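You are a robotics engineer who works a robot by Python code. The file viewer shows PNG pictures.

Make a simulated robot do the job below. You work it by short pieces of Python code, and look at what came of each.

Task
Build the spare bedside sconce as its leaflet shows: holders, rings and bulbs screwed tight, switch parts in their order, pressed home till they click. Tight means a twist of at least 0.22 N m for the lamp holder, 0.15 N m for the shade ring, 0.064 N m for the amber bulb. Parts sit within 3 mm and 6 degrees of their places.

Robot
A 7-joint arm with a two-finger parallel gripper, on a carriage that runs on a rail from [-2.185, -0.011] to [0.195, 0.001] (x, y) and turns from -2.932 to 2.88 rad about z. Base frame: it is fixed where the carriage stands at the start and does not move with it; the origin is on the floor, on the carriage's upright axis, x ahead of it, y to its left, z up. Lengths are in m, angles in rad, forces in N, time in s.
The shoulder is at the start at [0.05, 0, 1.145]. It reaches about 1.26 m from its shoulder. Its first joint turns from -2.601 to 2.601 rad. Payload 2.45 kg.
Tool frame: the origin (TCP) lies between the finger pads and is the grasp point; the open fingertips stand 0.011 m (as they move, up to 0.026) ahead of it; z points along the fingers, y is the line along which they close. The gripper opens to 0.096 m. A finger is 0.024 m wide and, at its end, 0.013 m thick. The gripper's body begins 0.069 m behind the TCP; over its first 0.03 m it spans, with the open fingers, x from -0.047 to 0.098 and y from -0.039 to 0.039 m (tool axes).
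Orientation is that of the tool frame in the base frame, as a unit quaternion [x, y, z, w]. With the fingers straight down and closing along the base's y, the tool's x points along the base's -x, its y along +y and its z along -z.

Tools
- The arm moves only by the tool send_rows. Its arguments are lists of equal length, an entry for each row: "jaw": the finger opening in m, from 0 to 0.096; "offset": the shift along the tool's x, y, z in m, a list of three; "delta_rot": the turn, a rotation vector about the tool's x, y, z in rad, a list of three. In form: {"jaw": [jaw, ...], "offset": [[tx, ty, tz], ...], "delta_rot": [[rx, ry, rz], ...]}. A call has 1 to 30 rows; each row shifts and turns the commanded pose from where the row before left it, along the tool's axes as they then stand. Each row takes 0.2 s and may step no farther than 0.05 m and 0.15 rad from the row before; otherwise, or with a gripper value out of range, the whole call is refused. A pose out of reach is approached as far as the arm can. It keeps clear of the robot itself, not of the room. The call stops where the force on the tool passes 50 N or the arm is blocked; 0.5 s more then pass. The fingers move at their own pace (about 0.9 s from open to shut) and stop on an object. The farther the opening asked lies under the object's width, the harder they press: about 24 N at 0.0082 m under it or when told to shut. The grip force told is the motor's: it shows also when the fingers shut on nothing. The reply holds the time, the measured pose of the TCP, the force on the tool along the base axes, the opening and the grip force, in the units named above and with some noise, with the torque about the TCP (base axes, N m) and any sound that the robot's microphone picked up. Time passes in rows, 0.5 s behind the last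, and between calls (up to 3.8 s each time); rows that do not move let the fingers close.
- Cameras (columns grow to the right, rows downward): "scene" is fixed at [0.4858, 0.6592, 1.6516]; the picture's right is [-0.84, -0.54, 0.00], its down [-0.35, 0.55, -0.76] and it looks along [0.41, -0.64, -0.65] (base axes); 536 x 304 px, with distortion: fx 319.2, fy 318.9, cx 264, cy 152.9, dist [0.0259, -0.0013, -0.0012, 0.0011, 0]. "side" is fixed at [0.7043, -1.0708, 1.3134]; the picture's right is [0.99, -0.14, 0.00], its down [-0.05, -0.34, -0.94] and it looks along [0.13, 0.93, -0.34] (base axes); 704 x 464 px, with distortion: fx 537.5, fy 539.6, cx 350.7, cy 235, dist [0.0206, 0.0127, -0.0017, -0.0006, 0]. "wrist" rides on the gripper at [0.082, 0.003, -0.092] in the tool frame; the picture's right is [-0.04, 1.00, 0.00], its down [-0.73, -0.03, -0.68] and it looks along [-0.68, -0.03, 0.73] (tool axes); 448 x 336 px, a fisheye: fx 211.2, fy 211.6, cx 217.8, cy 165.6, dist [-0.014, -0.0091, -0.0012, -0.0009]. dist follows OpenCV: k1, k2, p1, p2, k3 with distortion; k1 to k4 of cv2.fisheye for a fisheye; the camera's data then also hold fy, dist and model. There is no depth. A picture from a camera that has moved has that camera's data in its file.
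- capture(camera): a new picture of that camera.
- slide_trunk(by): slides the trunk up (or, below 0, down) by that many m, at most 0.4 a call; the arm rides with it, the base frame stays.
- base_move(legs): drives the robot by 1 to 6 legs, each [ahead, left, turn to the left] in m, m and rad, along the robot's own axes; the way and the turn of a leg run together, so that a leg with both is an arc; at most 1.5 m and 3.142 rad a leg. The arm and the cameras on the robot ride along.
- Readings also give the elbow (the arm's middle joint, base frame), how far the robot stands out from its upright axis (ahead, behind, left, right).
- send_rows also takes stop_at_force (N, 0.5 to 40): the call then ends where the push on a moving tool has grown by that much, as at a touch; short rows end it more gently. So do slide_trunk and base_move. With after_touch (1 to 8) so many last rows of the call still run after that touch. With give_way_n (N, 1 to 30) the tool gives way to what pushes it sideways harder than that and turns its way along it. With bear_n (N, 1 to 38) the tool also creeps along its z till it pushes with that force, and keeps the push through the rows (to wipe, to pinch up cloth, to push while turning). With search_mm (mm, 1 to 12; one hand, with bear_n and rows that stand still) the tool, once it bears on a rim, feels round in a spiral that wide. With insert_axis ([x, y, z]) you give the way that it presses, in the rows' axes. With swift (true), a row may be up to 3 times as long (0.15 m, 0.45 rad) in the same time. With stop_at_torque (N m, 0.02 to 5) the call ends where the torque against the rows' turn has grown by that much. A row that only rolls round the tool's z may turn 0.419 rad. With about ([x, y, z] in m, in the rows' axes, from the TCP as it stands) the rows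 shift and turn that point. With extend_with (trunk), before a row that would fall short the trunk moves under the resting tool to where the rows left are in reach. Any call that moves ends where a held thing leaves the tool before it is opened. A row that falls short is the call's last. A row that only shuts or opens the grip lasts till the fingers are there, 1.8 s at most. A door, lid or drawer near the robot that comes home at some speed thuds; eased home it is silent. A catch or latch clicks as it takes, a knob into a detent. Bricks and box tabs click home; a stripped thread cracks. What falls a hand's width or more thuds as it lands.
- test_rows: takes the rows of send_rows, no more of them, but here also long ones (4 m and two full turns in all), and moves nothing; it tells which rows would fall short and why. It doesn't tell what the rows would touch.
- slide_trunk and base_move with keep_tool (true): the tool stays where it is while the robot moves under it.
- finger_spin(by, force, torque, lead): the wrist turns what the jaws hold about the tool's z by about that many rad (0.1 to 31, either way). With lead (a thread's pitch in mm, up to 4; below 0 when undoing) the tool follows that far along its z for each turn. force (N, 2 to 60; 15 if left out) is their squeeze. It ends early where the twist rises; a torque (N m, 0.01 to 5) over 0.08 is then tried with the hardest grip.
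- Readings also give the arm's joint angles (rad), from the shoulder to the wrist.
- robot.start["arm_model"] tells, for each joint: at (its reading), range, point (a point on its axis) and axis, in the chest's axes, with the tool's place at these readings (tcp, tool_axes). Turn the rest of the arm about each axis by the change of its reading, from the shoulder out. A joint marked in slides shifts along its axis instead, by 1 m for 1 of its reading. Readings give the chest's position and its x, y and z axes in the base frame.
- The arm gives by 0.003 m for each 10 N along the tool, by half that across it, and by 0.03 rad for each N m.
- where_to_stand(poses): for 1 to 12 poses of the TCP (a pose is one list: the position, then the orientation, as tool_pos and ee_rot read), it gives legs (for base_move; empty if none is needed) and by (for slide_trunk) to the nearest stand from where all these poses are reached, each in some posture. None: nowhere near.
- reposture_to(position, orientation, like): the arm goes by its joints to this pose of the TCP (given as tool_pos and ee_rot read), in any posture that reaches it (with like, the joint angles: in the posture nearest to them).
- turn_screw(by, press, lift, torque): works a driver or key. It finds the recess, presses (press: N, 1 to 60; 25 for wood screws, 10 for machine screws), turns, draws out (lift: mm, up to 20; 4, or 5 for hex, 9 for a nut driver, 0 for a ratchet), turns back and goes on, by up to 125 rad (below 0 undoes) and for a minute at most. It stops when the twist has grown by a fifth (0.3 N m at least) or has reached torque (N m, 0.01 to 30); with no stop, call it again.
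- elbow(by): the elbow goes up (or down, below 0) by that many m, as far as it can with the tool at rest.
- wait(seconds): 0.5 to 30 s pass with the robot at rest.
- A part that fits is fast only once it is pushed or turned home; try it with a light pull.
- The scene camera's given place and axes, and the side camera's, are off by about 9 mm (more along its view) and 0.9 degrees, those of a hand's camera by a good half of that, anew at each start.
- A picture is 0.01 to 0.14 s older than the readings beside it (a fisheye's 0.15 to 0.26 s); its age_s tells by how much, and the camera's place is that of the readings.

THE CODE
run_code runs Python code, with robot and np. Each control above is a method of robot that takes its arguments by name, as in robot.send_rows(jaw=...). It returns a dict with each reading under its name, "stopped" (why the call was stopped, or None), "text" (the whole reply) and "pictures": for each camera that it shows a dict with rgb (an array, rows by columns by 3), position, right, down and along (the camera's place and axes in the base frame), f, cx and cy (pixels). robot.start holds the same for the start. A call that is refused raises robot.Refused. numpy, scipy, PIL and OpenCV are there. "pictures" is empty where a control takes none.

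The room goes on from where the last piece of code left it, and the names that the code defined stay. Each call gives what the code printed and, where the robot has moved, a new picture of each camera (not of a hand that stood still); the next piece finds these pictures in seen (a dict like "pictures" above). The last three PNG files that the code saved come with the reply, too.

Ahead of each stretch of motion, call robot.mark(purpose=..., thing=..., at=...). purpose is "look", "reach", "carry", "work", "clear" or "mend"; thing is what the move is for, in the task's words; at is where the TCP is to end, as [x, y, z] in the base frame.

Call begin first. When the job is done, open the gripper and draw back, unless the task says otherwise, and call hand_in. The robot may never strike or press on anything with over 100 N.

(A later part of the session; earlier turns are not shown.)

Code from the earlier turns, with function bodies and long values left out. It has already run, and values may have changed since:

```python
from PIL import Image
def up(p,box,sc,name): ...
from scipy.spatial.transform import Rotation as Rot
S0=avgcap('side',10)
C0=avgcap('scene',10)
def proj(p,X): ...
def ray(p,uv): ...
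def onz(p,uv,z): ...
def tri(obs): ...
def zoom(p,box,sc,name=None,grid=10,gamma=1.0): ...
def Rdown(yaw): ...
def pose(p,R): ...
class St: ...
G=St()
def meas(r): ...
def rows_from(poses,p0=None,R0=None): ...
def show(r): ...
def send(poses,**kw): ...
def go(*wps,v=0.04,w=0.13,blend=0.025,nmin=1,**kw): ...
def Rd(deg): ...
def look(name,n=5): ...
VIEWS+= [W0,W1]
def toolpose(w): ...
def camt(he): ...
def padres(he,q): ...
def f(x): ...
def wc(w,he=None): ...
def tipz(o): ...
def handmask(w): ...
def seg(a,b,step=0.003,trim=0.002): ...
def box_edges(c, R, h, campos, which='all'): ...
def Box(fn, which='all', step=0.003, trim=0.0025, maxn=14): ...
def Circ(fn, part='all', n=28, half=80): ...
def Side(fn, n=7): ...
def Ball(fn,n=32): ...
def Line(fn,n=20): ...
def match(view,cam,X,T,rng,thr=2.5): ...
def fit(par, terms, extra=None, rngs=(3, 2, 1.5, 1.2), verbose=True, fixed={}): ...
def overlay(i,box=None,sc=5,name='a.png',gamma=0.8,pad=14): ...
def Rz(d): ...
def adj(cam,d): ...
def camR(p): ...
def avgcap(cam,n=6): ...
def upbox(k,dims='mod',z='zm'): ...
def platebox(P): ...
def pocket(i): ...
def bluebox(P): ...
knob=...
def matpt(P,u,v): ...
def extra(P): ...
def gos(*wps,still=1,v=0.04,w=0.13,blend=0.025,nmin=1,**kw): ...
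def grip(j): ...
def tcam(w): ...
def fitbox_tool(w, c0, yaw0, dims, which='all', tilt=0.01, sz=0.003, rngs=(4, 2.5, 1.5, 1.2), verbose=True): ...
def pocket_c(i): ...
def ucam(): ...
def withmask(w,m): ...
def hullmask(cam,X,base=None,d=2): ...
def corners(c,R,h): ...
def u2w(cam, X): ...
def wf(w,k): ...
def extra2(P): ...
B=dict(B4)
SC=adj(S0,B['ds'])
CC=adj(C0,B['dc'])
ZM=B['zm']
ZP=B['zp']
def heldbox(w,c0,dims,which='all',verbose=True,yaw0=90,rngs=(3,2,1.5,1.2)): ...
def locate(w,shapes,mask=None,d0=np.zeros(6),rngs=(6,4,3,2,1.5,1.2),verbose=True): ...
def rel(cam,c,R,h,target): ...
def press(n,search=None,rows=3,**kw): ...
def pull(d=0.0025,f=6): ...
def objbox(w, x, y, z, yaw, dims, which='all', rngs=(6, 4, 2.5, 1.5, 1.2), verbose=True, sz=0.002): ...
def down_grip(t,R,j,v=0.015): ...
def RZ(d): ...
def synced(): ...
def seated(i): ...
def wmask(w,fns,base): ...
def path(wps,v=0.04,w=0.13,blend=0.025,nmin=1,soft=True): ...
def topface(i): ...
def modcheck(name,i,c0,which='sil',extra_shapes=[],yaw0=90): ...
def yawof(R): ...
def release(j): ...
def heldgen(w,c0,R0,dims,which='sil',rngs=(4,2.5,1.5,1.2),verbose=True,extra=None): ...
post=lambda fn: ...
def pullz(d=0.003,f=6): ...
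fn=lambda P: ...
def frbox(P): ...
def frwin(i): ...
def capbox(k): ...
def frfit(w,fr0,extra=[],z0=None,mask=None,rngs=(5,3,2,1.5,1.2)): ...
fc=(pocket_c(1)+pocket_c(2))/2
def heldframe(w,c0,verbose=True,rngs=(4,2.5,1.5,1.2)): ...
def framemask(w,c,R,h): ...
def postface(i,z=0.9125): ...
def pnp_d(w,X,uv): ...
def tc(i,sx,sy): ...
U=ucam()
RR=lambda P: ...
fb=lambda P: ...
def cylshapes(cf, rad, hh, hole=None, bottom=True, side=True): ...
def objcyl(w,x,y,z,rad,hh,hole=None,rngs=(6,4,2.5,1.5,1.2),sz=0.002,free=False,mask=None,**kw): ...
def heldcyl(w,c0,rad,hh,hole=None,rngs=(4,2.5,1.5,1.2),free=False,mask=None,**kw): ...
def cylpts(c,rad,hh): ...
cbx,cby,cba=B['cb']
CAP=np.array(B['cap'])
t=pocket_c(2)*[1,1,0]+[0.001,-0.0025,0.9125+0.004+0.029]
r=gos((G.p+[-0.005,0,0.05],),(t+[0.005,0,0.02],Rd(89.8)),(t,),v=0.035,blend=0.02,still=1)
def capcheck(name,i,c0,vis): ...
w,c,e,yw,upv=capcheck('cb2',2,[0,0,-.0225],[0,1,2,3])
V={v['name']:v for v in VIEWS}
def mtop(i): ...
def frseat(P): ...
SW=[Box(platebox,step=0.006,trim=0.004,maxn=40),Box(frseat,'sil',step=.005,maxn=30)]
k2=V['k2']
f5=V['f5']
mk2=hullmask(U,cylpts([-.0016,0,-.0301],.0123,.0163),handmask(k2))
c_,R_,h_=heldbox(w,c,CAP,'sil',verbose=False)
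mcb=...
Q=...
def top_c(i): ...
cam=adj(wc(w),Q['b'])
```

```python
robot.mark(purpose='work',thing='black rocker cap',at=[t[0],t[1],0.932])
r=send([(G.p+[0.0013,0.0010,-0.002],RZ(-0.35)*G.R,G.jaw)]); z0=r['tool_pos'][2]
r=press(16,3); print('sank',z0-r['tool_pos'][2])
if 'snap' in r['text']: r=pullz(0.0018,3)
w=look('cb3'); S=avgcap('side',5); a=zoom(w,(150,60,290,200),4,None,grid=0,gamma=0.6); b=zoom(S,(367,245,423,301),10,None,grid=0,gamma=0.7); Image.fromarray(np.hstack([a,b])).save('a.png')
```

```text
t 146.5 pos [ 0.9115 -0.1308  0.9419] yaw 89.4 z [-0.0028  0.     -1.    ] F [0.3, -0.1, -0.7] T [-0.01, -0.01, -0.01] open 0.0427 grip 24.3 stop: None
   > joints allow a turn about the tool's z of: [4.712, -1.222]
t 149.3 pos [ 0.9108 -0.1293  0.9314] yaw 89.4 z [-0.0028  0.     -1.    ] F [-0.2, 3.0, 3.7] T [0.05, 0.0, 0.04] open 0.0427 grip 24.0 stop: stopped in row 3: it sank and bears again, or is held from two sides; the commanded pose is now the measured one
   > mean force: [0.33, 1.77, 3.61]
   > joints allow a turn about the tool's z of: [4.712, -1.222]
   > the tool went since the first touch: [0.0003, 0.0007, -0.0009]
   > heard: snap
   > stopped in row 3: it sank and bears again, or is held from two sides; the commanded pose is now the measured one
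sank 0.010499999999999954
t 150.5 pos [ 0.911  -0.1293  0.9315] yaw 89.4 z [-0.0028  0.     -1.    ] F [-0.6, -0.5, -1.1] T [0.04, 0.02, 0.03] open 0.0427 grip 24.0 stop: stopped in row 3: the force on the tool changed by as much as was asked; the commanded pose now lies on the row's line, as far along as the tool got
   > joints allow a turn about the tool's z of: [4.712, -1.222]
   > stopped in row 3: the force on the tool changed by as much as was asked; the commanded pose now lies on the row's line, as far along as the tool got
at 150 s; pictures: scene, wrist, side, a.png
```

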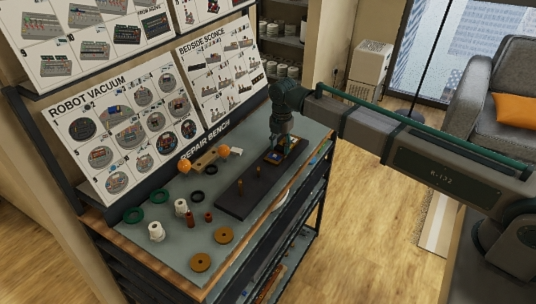

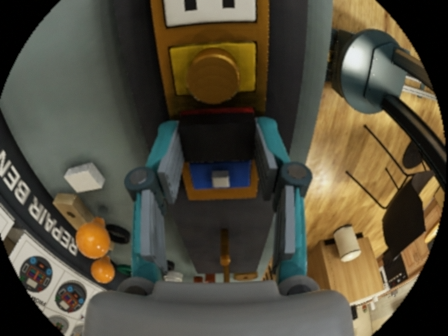

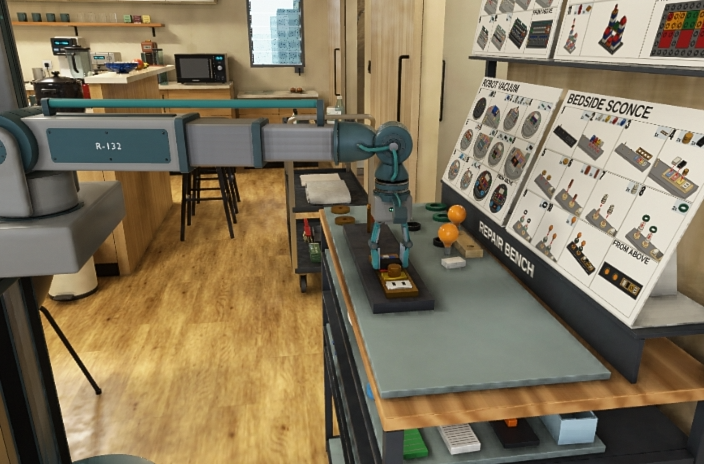

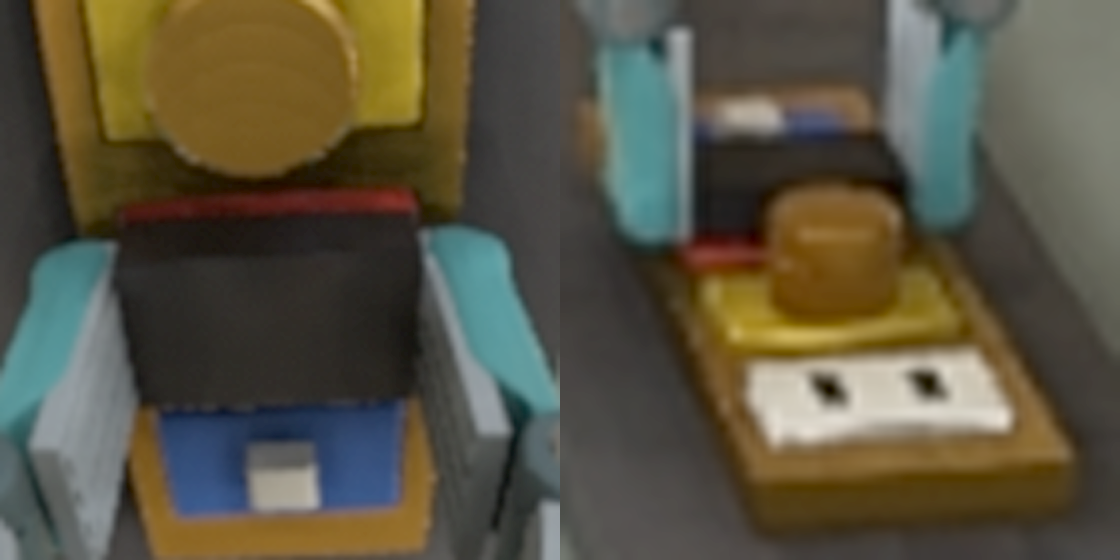

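```python
robot.mark(purpose='clear',thing='black rocker cap',at=list(G.p+[0,0,0.03]))
r=release(0.056); G.p=meas(r)[0]
assert 'pop' not in r['text']
cwx,cwy,cwa=B['cw']
robot.mark(purpose='reach',thing='white rocker cap',at=[cwx,cwy,0.898])
r=gos((G.p+[0,0,0.028],),([cwx-0.01,cwy-0.008,0.955],Rd(cwa+90)),([cwx,cwy-0.003,0.922],),still=1)
w=look('cw1'); d,dy=objbox(w,cwx,cwy-.002,ZM+CAP[2]/2,cwa,CAP,'sil'); overlay(0)
```

```text
t 151.0 pos [ 0.911  -0.1293  0.9316] yaw 89.4 z [-0.0028  0.     -1.    ] F [-0.1, -0.1, 0.3] T [-0.01, 0.01, -0.01] open 0.0565 grip 0.1 stop: None
   > mean force: [-0.08, 0.06, 0.01]
   > joints allow a turn about the tool's z of: [4.712, -1.222]
t 153.3 pos [ 1.0648 -0.0642  0.9227] yaw 98.3 z [ 0.0011  0.0043 -1.    ] F [0.1, 0.9, 0.7] T [-0.02, -0.03, 0.01] open 0.0565 grip 0.1 stop: None
   > joints allow a turn about the tool's z of: [4.712, -1.222]
c [ 1.0619 -0.0627  0.8738] +- [0.0001 0.0003 0.0006]
yaw 10.1718 +- 0.5743
med|e| [(0.33, 44)]
object - tcp [ -2.7   2.3 -48. ] yaw rel 1.8499151505769493
at 153 s; pictures: scene, wrist, side, a.png
```

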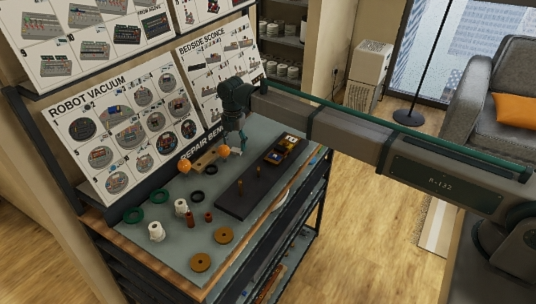

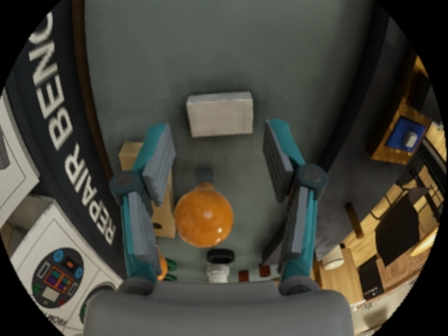

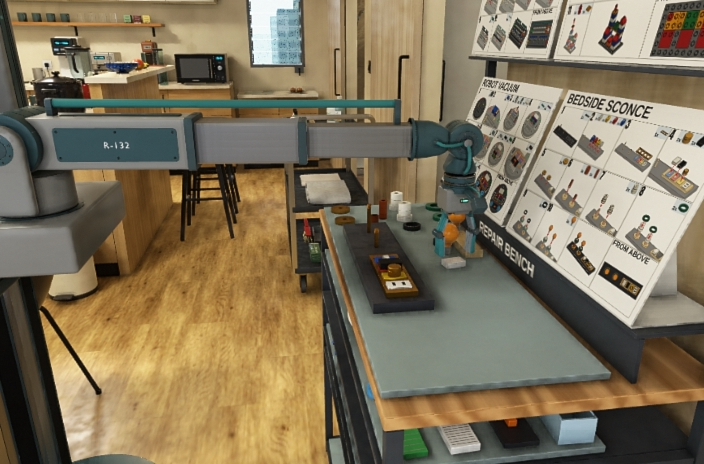

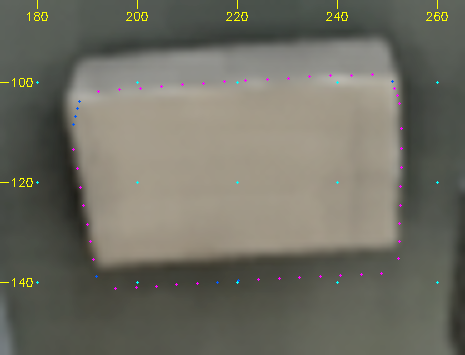

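```python
CAP=np.array([.0432,.0264,.012])
d,dy=objbox(w,1.0625,-0.0672,ZM+CAP[2]/2,10,CAP,'all',rngs=(2.5,2,1.5,1.2)); overlay(0,name='c.png')
assert abs(d[0])<0.005 and abs(d[1])<0.005 and -0.05<d[2]<-0.042
r=down_grip(G.p+[d[0],d[1],-0.0243],RZ(dy+90)*G.R,0.032)
assert 0.040<r['opening']<0.047
t=top_c(3)*[1,1,0]+[0.0015,-0.0025,0.9455]
robot.mark(purpose='carry',thing='white rocker cap',at=[t[0],t[1],0.932])
r=gos((G.p+[-0.005,-0.003,0.05],),(t+[0.005,0,0.015],Rd(89.6)),(t,),v=0.035,blend=0.02,still=1)
w=look('cw2'); c,R,h=heldbox(w,[0,0,-.0225],CAP,'all',verbose=False); a=overlay(0,(165,90,270,175),4,'a.png',gamma=0.8); print(c)
m=hullmask(U,corners(c,R,h),handmask(w),d=1)
def capseat(i): return lambda P:(top_c(i)+[0,0,CAP[2]/2],Rz(B['sw'][2]),CAP/2)
cam=locate(w,SW+[mtop(3),mtop(1),Box(capseat(2),'sil')],m,d0=np.array([0,.003,0,0,0,0]),rngs=(4,3,2,1.5,1.2)); overlay(0,(130,10,310,200),3,'b.png',gamma=0.6)
e,yw,upv=rel(cam,c,R,h,top_c(3))
```

```text
c [ 1.0631 -0.069   0.8761] +- [0.0001 0.0003 0.0005]
yaw 10.5089 +- 0.3841
med|e| [(0.3, 62)]
object - tcp [ -1.6  -3.9 -45.7] yaw rel 2.1870968464777167
t 155.2 pos [ 1.0627 -0.0682  0.8979] yaw 100.7 z [ 0.0013  0.0015 -1.    ] F [-0.3, -0.8, 0.2] T [-0.04, 0.0, 0.0] open 0.0433 grip 23.6 stop: None
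   > joints allow a turn about the tool's z of: [4.712, -1.047]
t 158.1 pos [ 0.9118 -0.0905  0.945 ] yaw 89.7 z [ 0.0014  0.0014 -1.    ] F [0.3, -0.5, 0.4] T [0.0, -0.02, -0.02] open 0.0433 grip 24.5 stop: None
   > joints allow a turn about the tool's z of: [4.712, -1.222]
[ 0.0009  0.0001 -0.0214]
d [-0.0009  0.0027 -0.0007  0.0006 -0.0018  0.0009] +- [0.0004 0.0001 0.0002 0.0011 0.0033 0.0008]
med|e| [(0.2, 159)]
bottom-target mm [ 1.3  2.1 13.7] yaw -0.21 up [-0.004  -0.0051  1.    ] tcp [ 0.9116 -0.0865  0.9444]
at 158 s; pictures: scene, wrist, side, c.png, a.png, b.png
```

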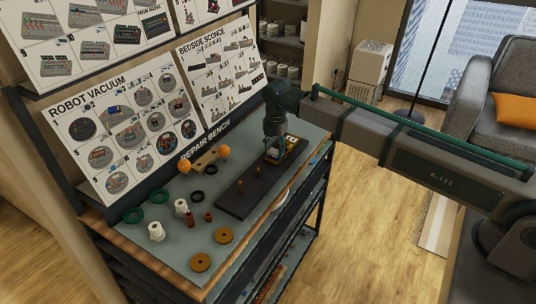

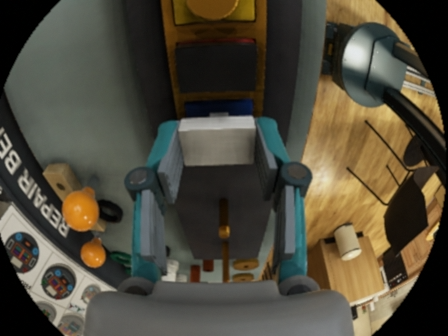

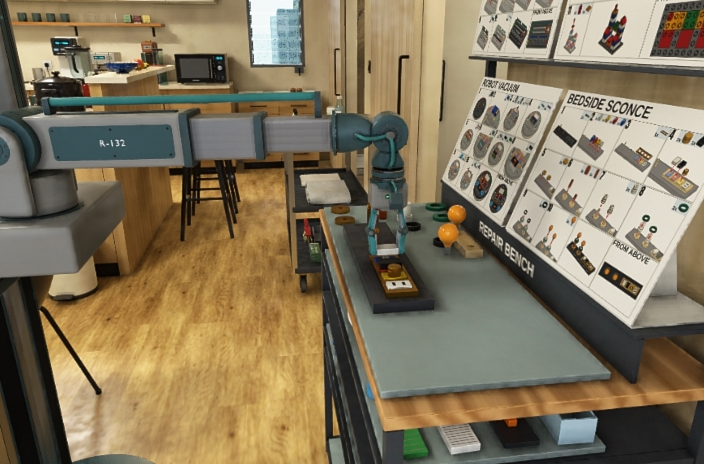

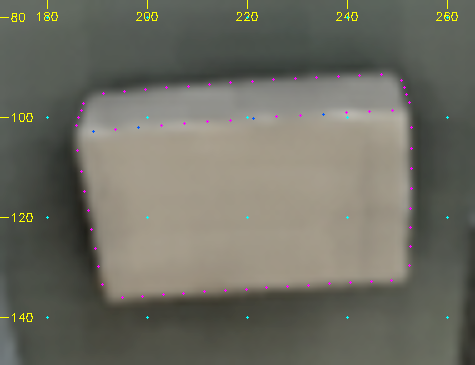

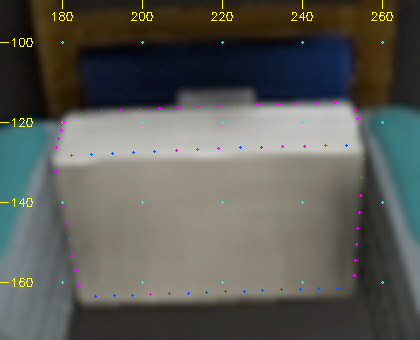

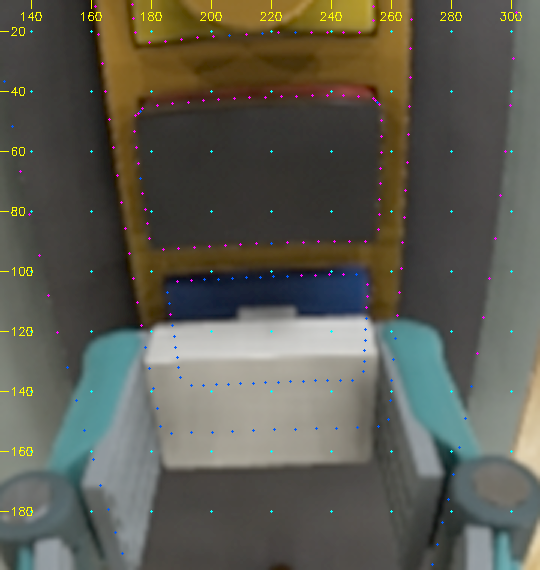

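```python
robot.mark(purpose='work',thing='white rocker cap',at=[t[0],t[1],0.931])
r=send([(G.p+[-0.0013,-0.0026,-0.003],G.R,G.jaw)]); z0=r['tool_pos'][2]
r=press(16,3); print('sank',z0-r['tool_pos'][2])
if 'snap' in r['text']: r=pullz(0.002,3.5)
w=look('cw3'); S=avgcap('side',5); C=avgcap('scene',8)
# the rods and loose round parts, first guesses
print('rods',[tri([(SC,a),(CC,b)])[0] for a,b in (((368.3,231.8),(240.3,194.8)),((368.2,204),(239.8,179.3)),((375.7,246.5),(257.8,176.3)),((375.6,228.5),(258,167)))])
for k,a,b in (('disc1',(344.3,218.7),(223.5,234)),('disc2',(340,207.5),(199.8,261.2)),('slL',(382.6,200),(188.2,214)),('slS',(374.2,214.5),(207.7,214.5)),('h1',(403.8,202.2),(179.8,202.3)),('h2',(395.8,192.5),(154,225.5)),('g1',(443,215.5),(159,195)),('g2',(435.6,205),(132.7,214)),('k1',(411.5,224),(197.3,195)),('k2',(442.5,239.5),(211,168)),('b1',(447.8,232.5),(223.3,150.2)),('b2',(456.3,213.5),(183.7,165))): print(k,*tri([(SC,a),(CC,b)]))
```

```text
t 158.6 pos [ 0.9113 -0.0922  0.9427] yaw 89.7 z [ 0.0014  0.0014 -1.    ] F [0.1, -0.3, 0.5] T [-0.03, -0.01, -0.02] open 0.0433 grip 23.4 stop: None
   > joints allow a turn about the tool's z of: [4.712, -1.222]
t 161.1 pos [ 0.9107 -0.0924  0.9311] yaw 89.7 z [ 0.      0.0085 -1.    ] F [-2.3, 1.5, 2.8] T [-0.02, 0.08, -0.02] open 0.0433 grip 23.8 stop: stopped in row 3: it sank and bears again, or is held from two sides; the commanded pose is now the measured one
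   > mean force: [0.28, 0.63, 4.66]
   > joints allow a turn about the tool's z of: [4.712, -1.222]
   > the tool went since the first touch: [0.0002, 0.0005, -0.0011]
   > heard: snap
   > stopped in row 3: it sank and bears again, or is held from two sides; the commanded pose is now the measured one
sank 0.011599999999999944
t 162.1 pos [ 0.9106 -0.0924  0.9312] yaw 89.7 z [ 0.0014  0.0042 -1.    ] F [-0.8, 1.4, -2.9] T [-0.03, 0.04, 0.0] open 0.0433 grip 24.0 stop: None
   > mean force: [-1.24, -0.12, -2.53]
   > joints allow a turn about the tool's z of: [4.712, -1.222]
rods [array([0.912 , 0.1185, 0.8895]), array([0.9109, 0.118 , 0.959 ]), array([0.9113, 0.0184, 0.8894]), array([0.9104, 0.0179, 0.9321])]
disc1 [0.8716 0.2588 0.8793] [array([ 0.1, -0.1]), array([0.1, 0.1])]
disc2 [0.8721 0.3601 0.8797] [array([-0.,  0.]), array([-0., -0.])]
slL [0.9782 0.2802 0.92  ] [array([ 0.1, -0. ]), array([0. , 0.1])]
slS [0.947  0.2368 0.8938] [array([-0.2,  0.1]), array([-0.1, -0.1])]
h1 [1.0313 0.2593 0.9174] [array([-0.,  0.]), array([-0., -0.])]
h2 [1.032  0.3593 0.9173] [array([ 0., -0.]), array([0., 0.])]
g1 [1.1385 0.2504 0.8781] [array([-0.1,  0.1]), array([-0.1, -0.1])]
g2 [1.1468 0.3476 0.8788] [array([-0.,  0.]), array([-0., -0.])]
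k1 [1.0346 0.1858 0.8801] [array([-0.3,  0.2]), array([-0.2, -0.2])]
k2 [1.0789 0.0635 0.88  ] [array([-0.3,  0.2]), array([-0.1, -0.2])]
b1 [ 1.0695 -0.      0.9205] [array([-0.1,  0.1]), array([-0., -0.])]
b2 [1.1335 0.133  0.9203] [array([-0.1,  0.1]), array([-0.1, -0.1])]
at 162 s; pictures: scene, wrist, side
```

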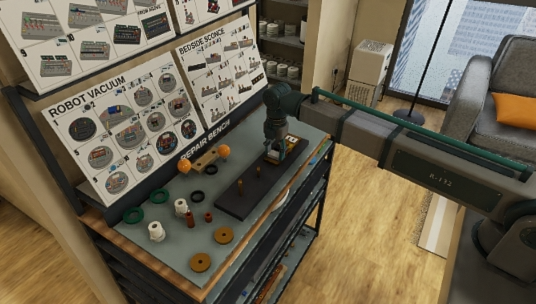

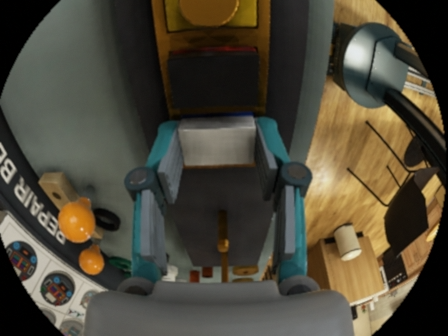

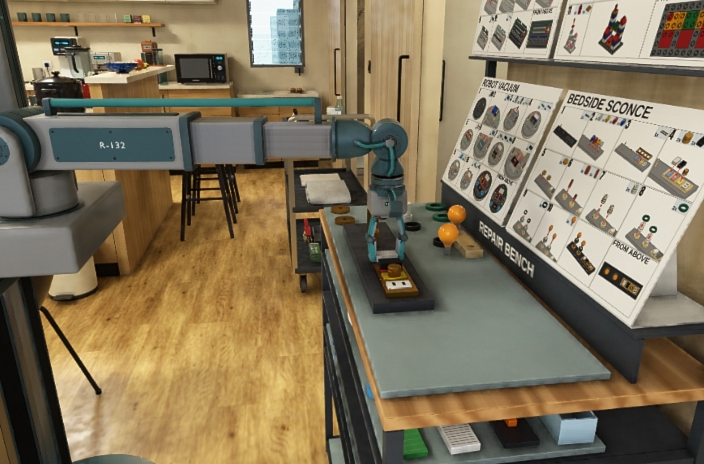

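```python
V={v['name']:v for v in VIEWS}; Z=np.array([0,0,1.])
def rodsh(k,lo=0.003): return [Side(lambda P:([P[k][0],P[k][1],ZP+lo],[P[k][0],P[k][1],P[k][2]-.006],P['rr']),n=12)]
def rodfoot(k): return [Circ(lambda P:([P[k][0],P[k][1],ZP],P['rr']),'near',n=10,half=50)]
def rodtop(k): return [Circ(lambda P:([P[k][0],P[k][1],P[k][2]],P['rr']-.0007),'far',n=10,half=50)]
def ring(k,dk): return cylshapes(lambda P:np.array([P[k][0],P[k][1],ZM]),lambda P:P[dk][0],lambda P:P[dk][1],lambda P:P[dk][2],side=False)
def tube(k,dk): return cylshapes(lambda P:np.array([P[k][0],P[k][1],ZM]),lambda P:P[dk][0],lambda P:P[dk][1],None)
s2=.002
rp=dict(rS=([.911,.018,.932],s2),rL=([.9112,.118,.9595],s2),rr=(.0047,.001),d1=([.8716,.2588],s2),d2=([.8721,.3601],s2),dd=([.025,.010,.0045],s2),sL=([.978,.280],s2),sS=([.947,.237],s2),sLd=([.0095,.050],s2),sSd=([.0095,.023],s2),
 g1=([1.1385,.2504],s2),g2=([1.1468,.3476],s2),gd=([.029,.008,.018],s2),k1=([1.0346,.1858],s2),k2=([1.0789,.0635],s2),kd=([.022,.010,.017],s2),b1=([1.0695,0,.9205],s2),b2=([1.1335,.133,.9203],s2),br=(.0225,s2))
rods=rodsh('rS')+rodsh('rL')+rodfoot('rS')+rodfoot('rL')+rodtop('rS')+rodtop('rL')
rest=ring('d1','dd')+ring('d2','dd')+tube('sL','sLd')+tube('sS','sSd')+ring('g1','gd')+ring('g2','gd')+ring('k1','kd')+ring('k2','kd')+[Ball(lambda P:(P['b1'],P['br'])),Ball(lambda P:(P['b2'],P['br']))]
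rs=rodsh('rS')+rodfoot('rS')+rodtop('rS')
Q=fit(rp,[(S0,lambda P:SC,rods+rest),(C0,lambda P:CC,rods+rest),(V['cw2'],lambda P:V['cw2']['cam'],rs),(V['b4'],lambda P:V['b4']['cam'],rs),(V['b3'],lambda P:V['b3']['cam'],rs)],rngs=(2,1.5,1.2))
overlay(1,(115,135,270,280),6,'a.png',gamma=.7); a=overlay(2,(200,180,250,280),5,None,gamma=.6); b=overlay(3,(185,0,245,100),5,None,gamma=.6); Image.fromarray(np.hstack([a,b])).save('b.png')
L=dict(Q)
```

```text
rS [0.9106 0.0175 0.9325] +- [0.0001 0.0002 0.0003]
rL [0.9115 0.1188 0.9587] +- [0.0003 0.0005 0.0007]
rr 0.0044 +- 0.0001
d1 [0.8714 0.2594] +- [0.0002 0.0003]
d2 [0.8719 0.36  ] +- [0.0002 0.0002]
dd [0.0267 0.0097 0.0048] +- [0.0001 0.0002 0.0002]
sL [0.9781 0.2802] +- [0.0003 0.0003]
sS [0.9467 0.2396] +- [0.0004 0.0004]
sLd [0.0103 0.0493] +- [0.0002 0.0003]
sSd [0.0087 0.0227] +- [0.0003 0.0003]
g1 [1.1389 0.2504] +- [0.0004 0.0003]
g2 [1.1459 0.3479] +- [0.0003 0.0003]
gd [0.0293 0.0093 0.017 ] +- [0.0002 0.0002 0.0003]
k1 [1.0349 0.1865] +- [0.0003 0.0003]
k2 [1.0788 0.0643] +- [0.0003 0.0004]
kd [0.0215 0.0104 0.0211] +- [0.0002 0.0002 0.0003]
b1 [ 1.0696 -0.0004  0.9201] +- [0.0003 0.0006 0.0004]
b2 [1.1336 0.1325 0.9204] +- [0.0003 0.0004 0.0004]
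br 0.0225 +- 0.0002
med|e| [(0.19, 604), (0.13, 670), (0.27, 33), (0.17, 33), (0.39, 33)]
at 162 s; pictures: a.png, b.png
```

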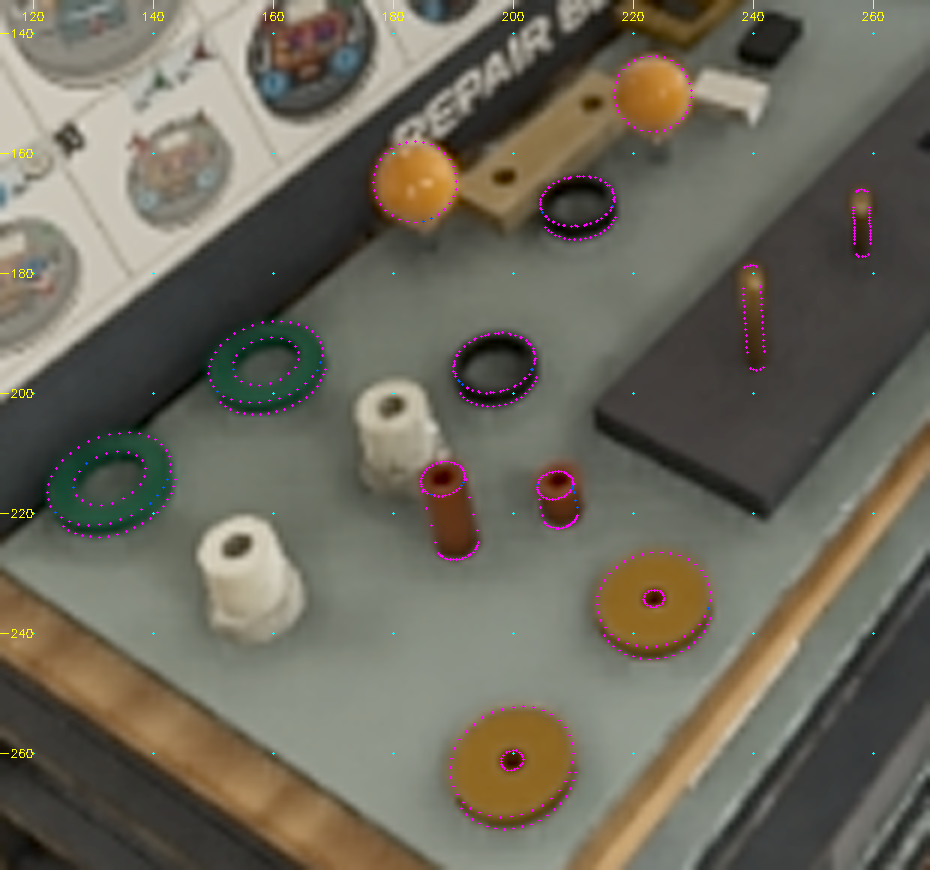

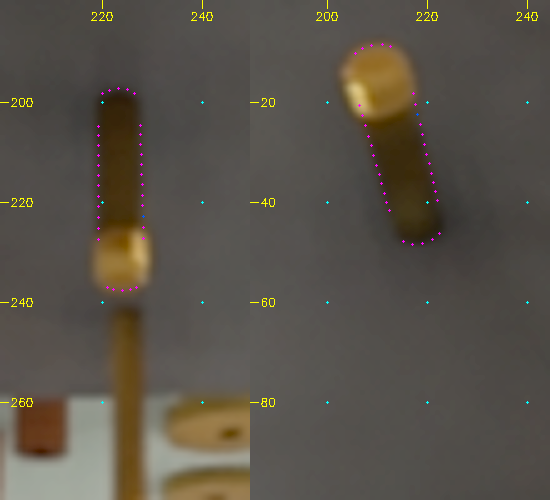

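```python
robot.mark(purpose='clear',thing='white rocker cap',at=list(G.p+[0,0,0.03]))
r=release(0.056); G.p=meas(r)[0]
assert 'pop' not in r['text']
x,y=L['d1']
robot.mark(purpose='reach',thing='brass disc',at=[x,y,0.896])
r=gos((G.p+[0,0,0.05],),([0.895,0.02,1.01],Rd(90),0.068),([0.88,0.17,1.01],),([x,y-0.004,0.97],),([x,y-0.002,0.922],),still=1,blend=0.04)
w=look('d1a'); d=objcyl(w,x,y-.002,ZM,.0267,.0097,.005,free=True,side=False); overlay(0,sc=5)
```

```text
t 162.8 pos [ 0.9115 -0.0927  0.9322] yaw 89.7 z [ 0.0014  0.0042 -1.    ] F [0.1, -0.5, -0.1] T [0.0, 0.01, -0.01] open 0.0556 grip 0.0 stop: None
   > mean force: [-0.42, 0.06, -1.16]
   > joints allow a turn about the tool's z of: [4.712, -1.222]
t 166.4 pos [0.8723 0.2582 0.9225] yaw 90.0 z [ 0.0057 -0.0028 -1.    ] F [0.1, 0.2, 0.3] T [-0.05, -0.02, 0.0] open 0.0678 grip 0.1 stop: None
   > joints allow a turn about the tool's z of: [4.189, -1.745]
foot - tcp [  0.3  -3.  -52.1] r,h,ri [26.9  9.5  5.1] foot [0.8706 0.2546 0.8692]
at 166 s; pictures: scene, wrist, side, a.png
```

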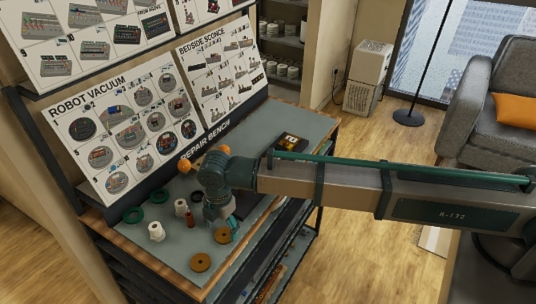

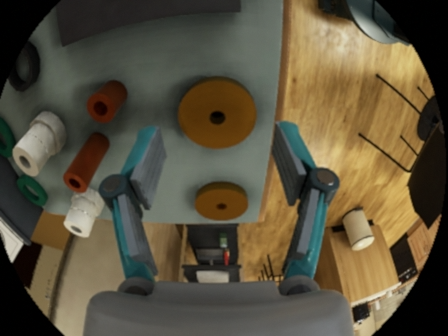

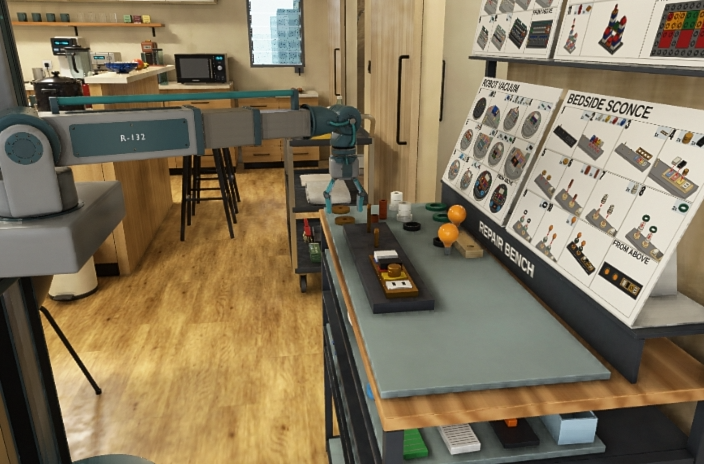

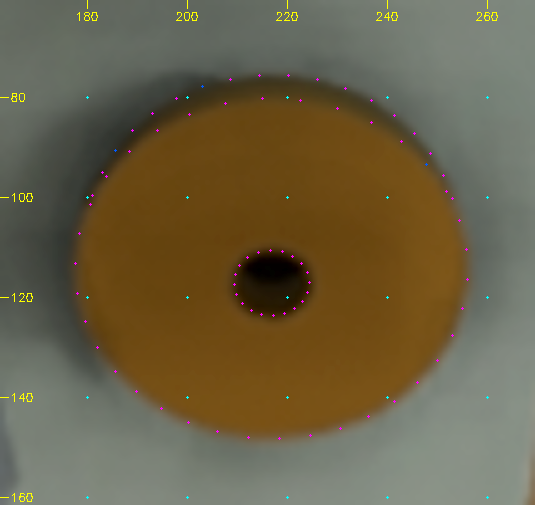

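```python
B.update({k:L[k] for k in ('rS','rL','rr')}); DISC=(.0268,.0097,.005)
r=down_grip(G.p+[d[0],d[1],d[2]+0.0265],G.R,0.042)
assert 0.050<r['opening']<0.057
t=np.array([B['rS'][0]+0.0005,B['rS'][1]-0.003,B['rS'][2]+0.005+0.0265])
robot.mark(purpose='carry',thing='brass disc',at=[t[0],t[1],0.916])
r=gos((G.p+[0,-0.005,0.075],),([0.885,0.17,1.008],),([0.905,0.04,1.008],),(t+[0,0,0.02],),(t,),v=0.04,blend=0.03,still=1)
def worldloc(w,m,extra=[],d0=np.array([0,.003,0,0,0,0]),rngs=(4,3,2,1.5,1.2)):
    return locate(w,[Box(platebox,step=0.006,trim=0.004,maxn=50),Box(frseat,'sil',step=.005,maxn=30),Box(capseat(3),'sil')]+extra,m,d0=d0,rngs=rngs)
w=look('d1b'); c=heldcyl(w,[0,0,-.0265],*DISC,side=False); overlay(0,(160,85,280,195),4,'a.png')
m=hullmask(U,cylpts(c,DISC[0],DISC[1]),handmask(w),d=1)
cam=worldloc(w,m,rodsh('rL')+rodfoot('rL')+rodtop('rL')); overlay(0,(130,0,310,280),3,'b.png',gamma=.6)
e=u2w(cam,c)[0]-B['rS']; print('foot-rod top',e*1e3,'axis',u2w(cam,c+Z)[0]-u2w(cam,c)[0])
```

```text
t 168.5 pos [0.8737 0.2543 0.8958] yaw 90.0 z [ 0.0042 -0.0042 -1.    ] F [-0.5, 0.3, 0.3] T [0.0, 0.05, 0.02] open 0.054 grip 24.0 stop: None
   > joints allow a turn about the tool's z of: [4.189, -1.745]
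t 171.9 pos [0.911  0.0132 0.9639] yaw 90.0 z [ 0.0042 -0.0042 -1.    ] F [0.6, -0.2, -1.1] T [0.04, 0.01, -0.01] open 0.054 grip 23.6 stop: None
   > joints allow a turn about the tool's z of: [4.538, -1.396]
held foot [ -1.    0.1 -24. ] r,h,ri [26.8  9.7  5. ]
d [ 0.0002  0.0037 -0.0003  0.0002 -0.0005 -0.002 ] +- [0.0005 0.0004 0.0004 0.0022 0.003  0.0012]
med|e| [(0.18, 101)]
foot-rod top [-0.1845 -0.2187  7.8005] axis [-0.0042  0.0004  1.    ]
at 172 s; pictures: scene, wrist, side, a.png, b.png
```

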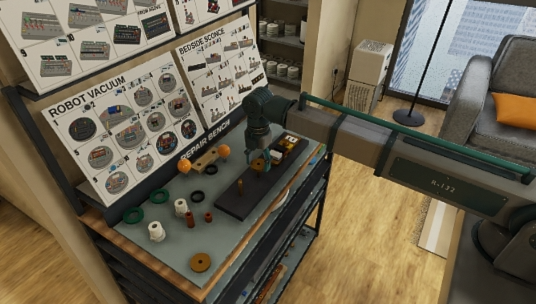

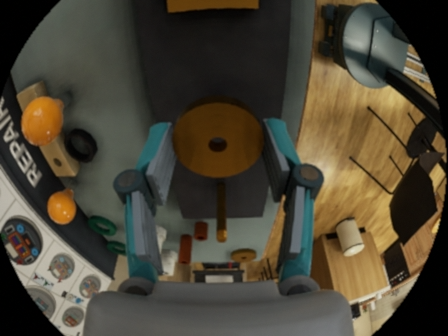

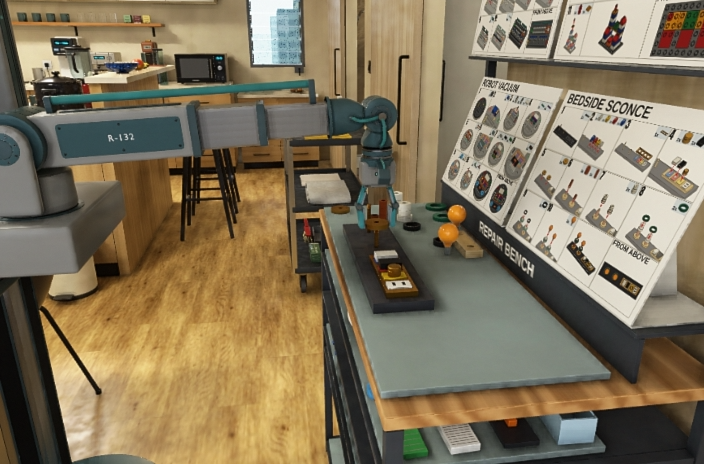

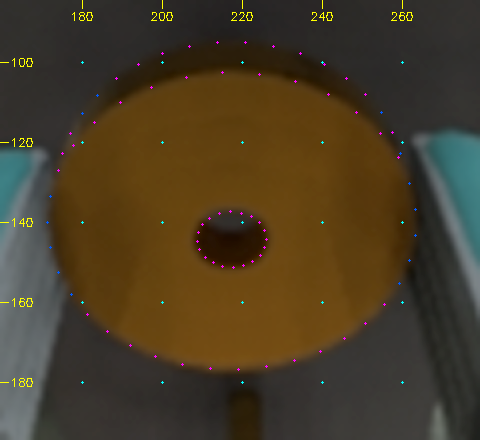

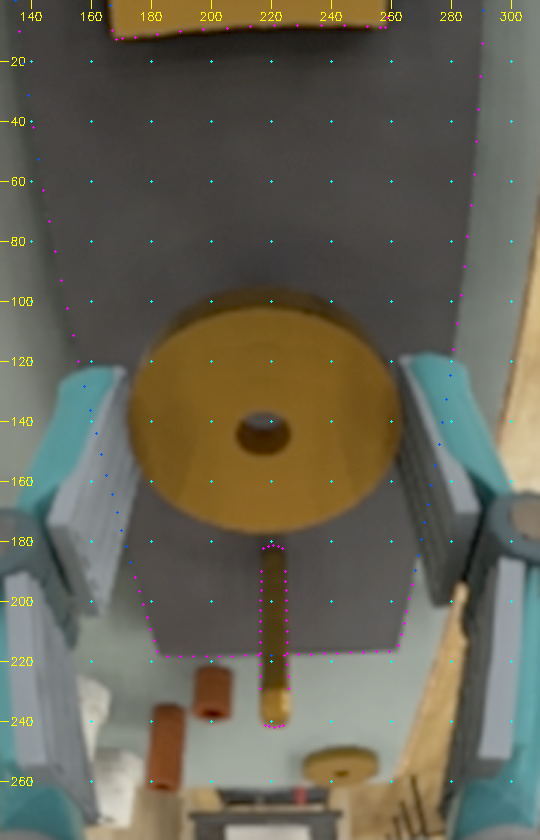

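```python
robot.mark(purpose='work',thing='brass disc',at=[t[0],t[1],0.914])
z0=G.last['tool_pos'][2]
r=press(8,3); print('sank',z0-r['tool_pos'][2])
w=look('d1c'); zoom(w,(150,70,290,210),4,'a.png',grid=0,gamma=0.6)
```

```text
t 192.6 pos [0.9105 0.0152 0.9153] yaw 91.8 z [ 0.0014  0.0014 -1.    ] F [-1.4, 2.3, 7.7] T [0.01, 0.0, -0.02] open 0.054 grip 23.8 stop: None
   > mean force: [-0.05, -0.1, 5.27]
   > joints allow a turn about the tool's z of: [4.538, -1.396]
   > the tool went since the first touch: [-0.0004, 0.0009, -0.0001]
sank 0.04859999999999998
at 193 s; pictures: scene, wrist, side, a.png
```

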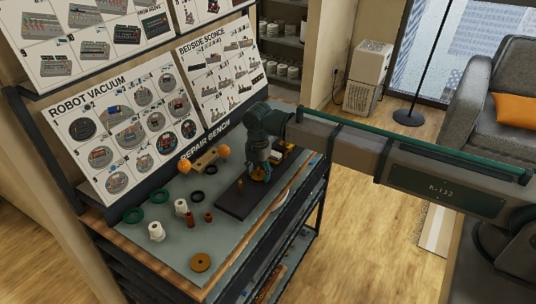

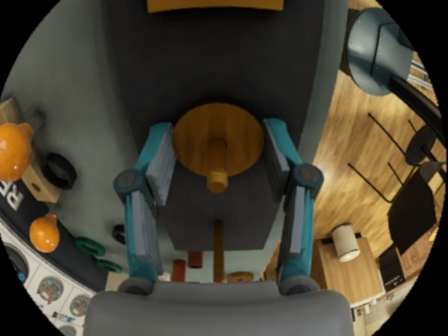

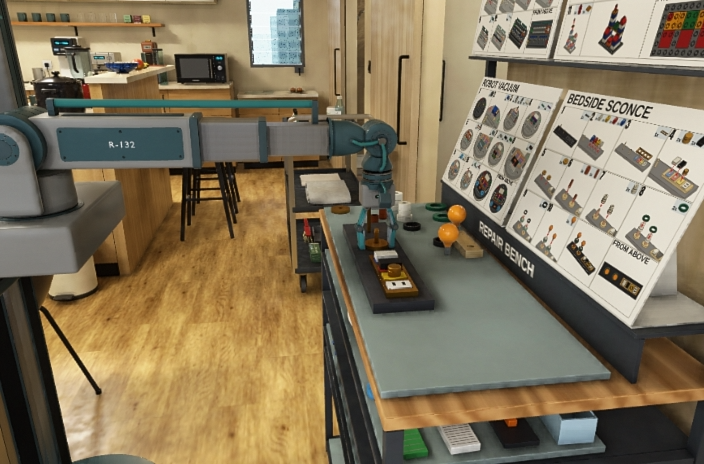

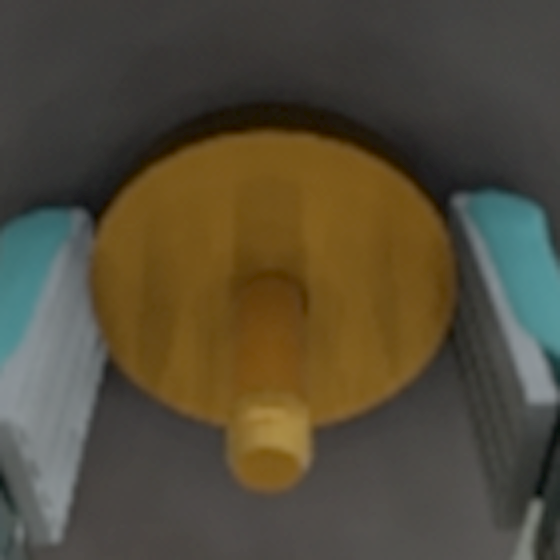

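```python
robot.mark(purpose='clear',thing='brass disc',at=list(G.p+[0,0,0.06]))
r=release(0.068); G.p,G.R=meas(r)
x,y=L['d2']
robot.mark(purpose='reach',thing='second brass disc',at=[x,y,0.897])
r=gos((G.p+[0,0,0.09],Rd(90)),([0.895,0.17,1.01],),([x,y-0.008,0.975],),([x,y-0.004,0.922],),still=1,blend=0.04)
w=look('d2a'); d=objcyl(w,x,y-.004,ZM,*DISC,side=False); overlay(0,sc=4)
```

```text
t 193.8 pos [0.9112 0.013  0.9156] yaw 91.8 z [ 0.0014  0.0014 -1.    ] F [0.1, -0.1, -0.4] T [-0.02, 0.01, 0.02] open 0.0683 grip 0.0 stop: None
   > mean force: [0.07, 0.3, 0.1]
   > joints allow a turn about the tool's z of: [4.538, -1.396]
t 197.6 pos [0.8758 0.3556 0.9193] yaw 89.4 z [ 0.0014 -0.0014 -1.    ] F [-0.4, -0.1, -0.6] T [0.01, 0.02, 0.01] open 0.0683 grip 0.1 stop: None
   > joints allow a turn about the tool's z of: [4.014, -1.92]
foot - tcp [ -4.2  -3.4 -51.5] r,h,ri [26.8  9.7  5. ] foot [0.8721 0.3536 0.8696]
at 198 s; pictures: scene, wrist, side, a.png
```

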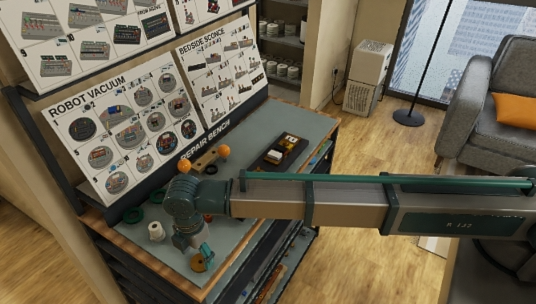

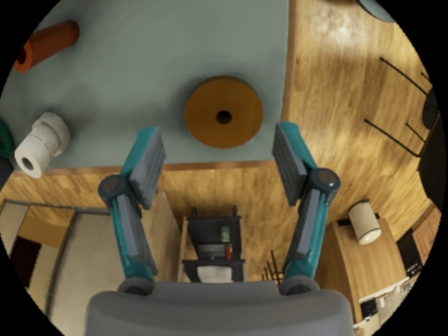

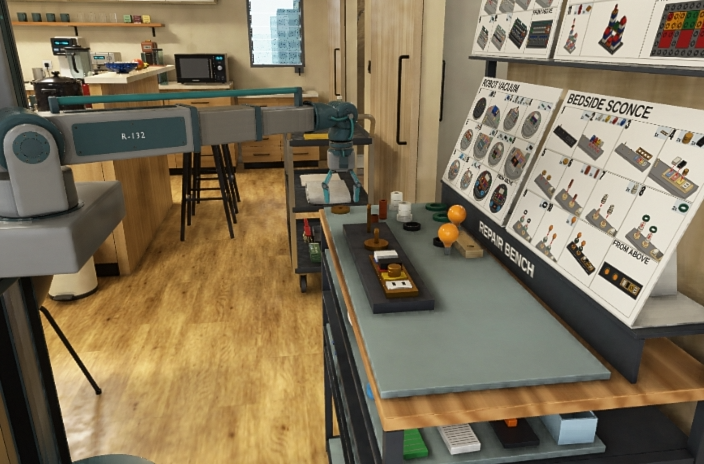

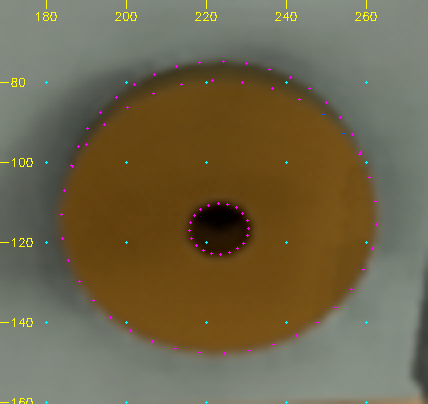

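```python
def sync():
    G.p,G.R=meas(G.last)
sync()
r=down_grip(G.p+[d[0],d[1],d[2]+0.0282],Rd(90),0.042)
assert 0.050<r['opening']<0.057
t=np.array([B['rL'][0]+0.0005,B['rL'][1]-0.004,B['rL'][2]+0.005+0.027])
robot.mark(purpose='carry',thing='second brass disc',at=[t[0],t[1],0.917])
r=gos((G.p+[0,-0.01,0.07],),(t+[-0.004,0.04,0.022],),(t+[0,0,0.018],),(t,),v=0.04,blend=0.03,still=1)
w=look('d2b'); c=heldcyl(w,[0,0,-.0265],*DISC,side=False); overlay(0,(160,85,280,195),3,'a.png')
m=hullmask(U,cylpts(c,DISC[0],DISC[1]),handmask(w),d=1)
def onrod(k,z0,rad,hh,hole=None,**kw): return cylshapes(lambda P:np.array([P[k][0],P[k][1],z0]),lambda P:rad,lambda P:hh,(lambda P:hole) if hole else None,**kw)
cam=worldloc(w,m,rodsh('rL')+rodfoot('rL')+onrod('rS',ZP,DISC[0],DISC[1],bottom=False,side=False)); overlay(0,(130,0,310,220),4,'b.png',gamma=.6)
e=u2w(cam,c)[0]-B['rL']; print('foot-rod top',e*1e3,'axis',u2w(cam,c+Z)[0]-u2w(cam,c)[0])
```

```text
t 199.4 pos [0.8725 0.3532 0.8982] yaw 89.8 z [-0.0014  0.0071 -1.    ] F [0.5, 0.0, 1.5] T [-0.03, -0.01, -0.03] open 0.054 grip 23.7 stop: None
   > joints allow a turn about the tool's z of: [4.014, -1.92]
t 202.4 pos [0.9126 0.1166 0.9899] yaw 89.8 z [-0.0042  0.0071 -1.    ] F [-0.2, 1.2, -1.6] T [0.03, 0.04, -0.02] open 0.054 grip 24.4 stop: None
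   > joints allow a turn about the tool's z of: [4.363, -1.571]
held foot [ -0.3   0.  -26.6] r,h,ri [26.8  9.7  5. ]
d [-0.0001  0.0043  0.0006  0.0002 -0.0011 -0.0007] +- [0.0012 0.0011 0.0005 0.0063 0.0059 0.0029]
med|e| [(0.1, 38)]
foot-rod top [-0.9921  0.7357  6.4464] axis [ 0.0021 -0.0075  1.    ]
at 202 s; pictures: scene, wrist, side, a.png, b.png
```

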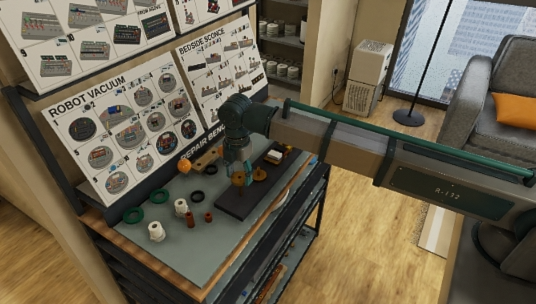

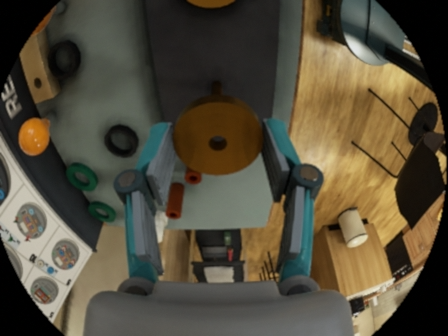

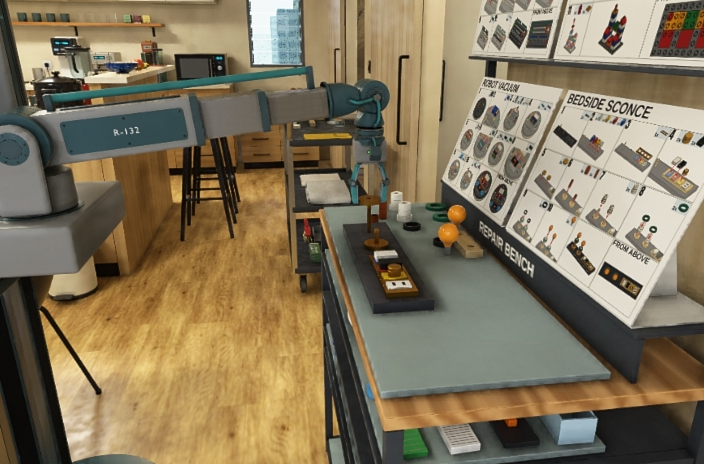

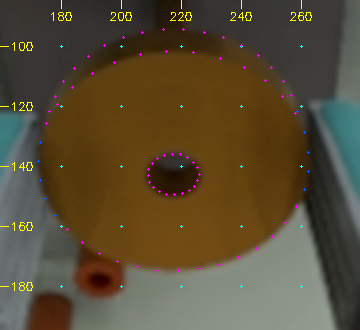

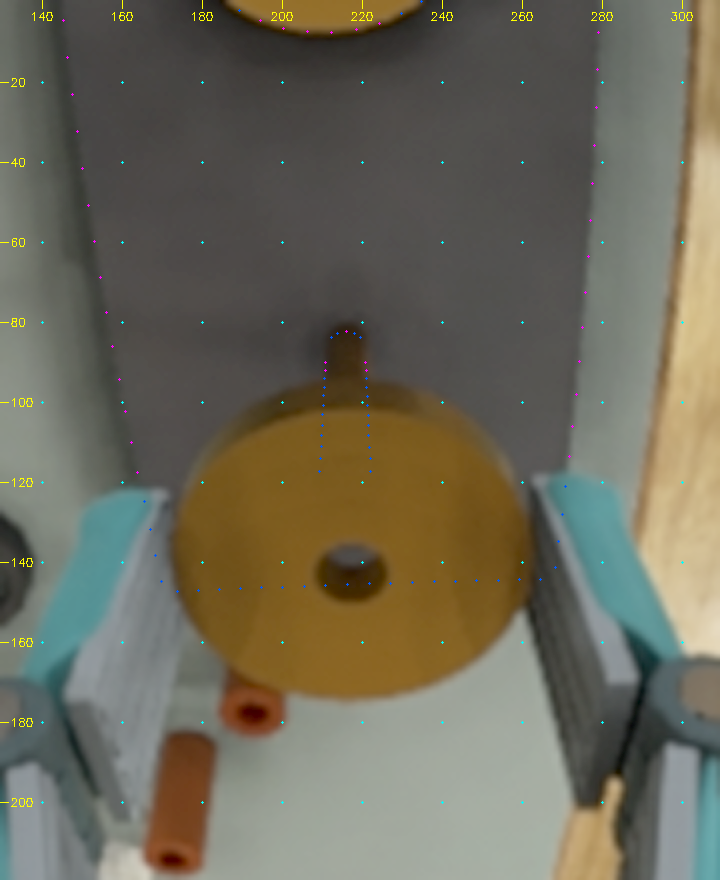

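```python
B['rL']=np.array([0.9113,0.1178,0.9590])
robot.mark(purpose='work',thing='second brass disc',at=[t[0],t[1],0.916])
def lower(dxy,dz,f=4,first=0.003,step=0.005,R=None):
    R=G.R if R is None else R
    p=G.p+[dxy[0],dxy[1],-first]; n=int(np.ceil((dz-first)/step))
    ps=[(p,R,G.jaw)]+[(p+[0,0,-(dz-first)*(i+1)/n],R,G.jaw) for i in range(n)]
    z0=G.last['tool_pos'][2]; r=send(ps,stop_at_force=f); print('sank',z0-r['tool_pos'][2]); return r
r=lower([0.0009,-0.0016],0.079,R=Rot.from_rotvec([-0.005,0,0])*G.R)
w=look('d2c'); zoom(w,(150,70,290,230),4,'a.png',grid=0,gamma=0.6)
```

```text
t 203.9 pos [0.9131 0.1132 0.9768] yaw 89.8 z [ 0.0014  0.0014 -1.    ] F [-1.4, 0.1, -1.0] T [0.05, 0.0, -0.02] open 0.054 grip 24.0 stop: stopped in row 5: the force on the tool changed by as much as was asked; the commanded pose now lies on the row's line, as far along as the tool got
   > joints allow a turn about the tool's z of: [4.363, -1.571]
   > stopped in row 5: the force on the tool changed by as much as was asked; the commanded pose now lies on the row's line, as far along as the tool got
sank 0.0131
at 204 s; pictures: scene, wrist, side, a.png
```

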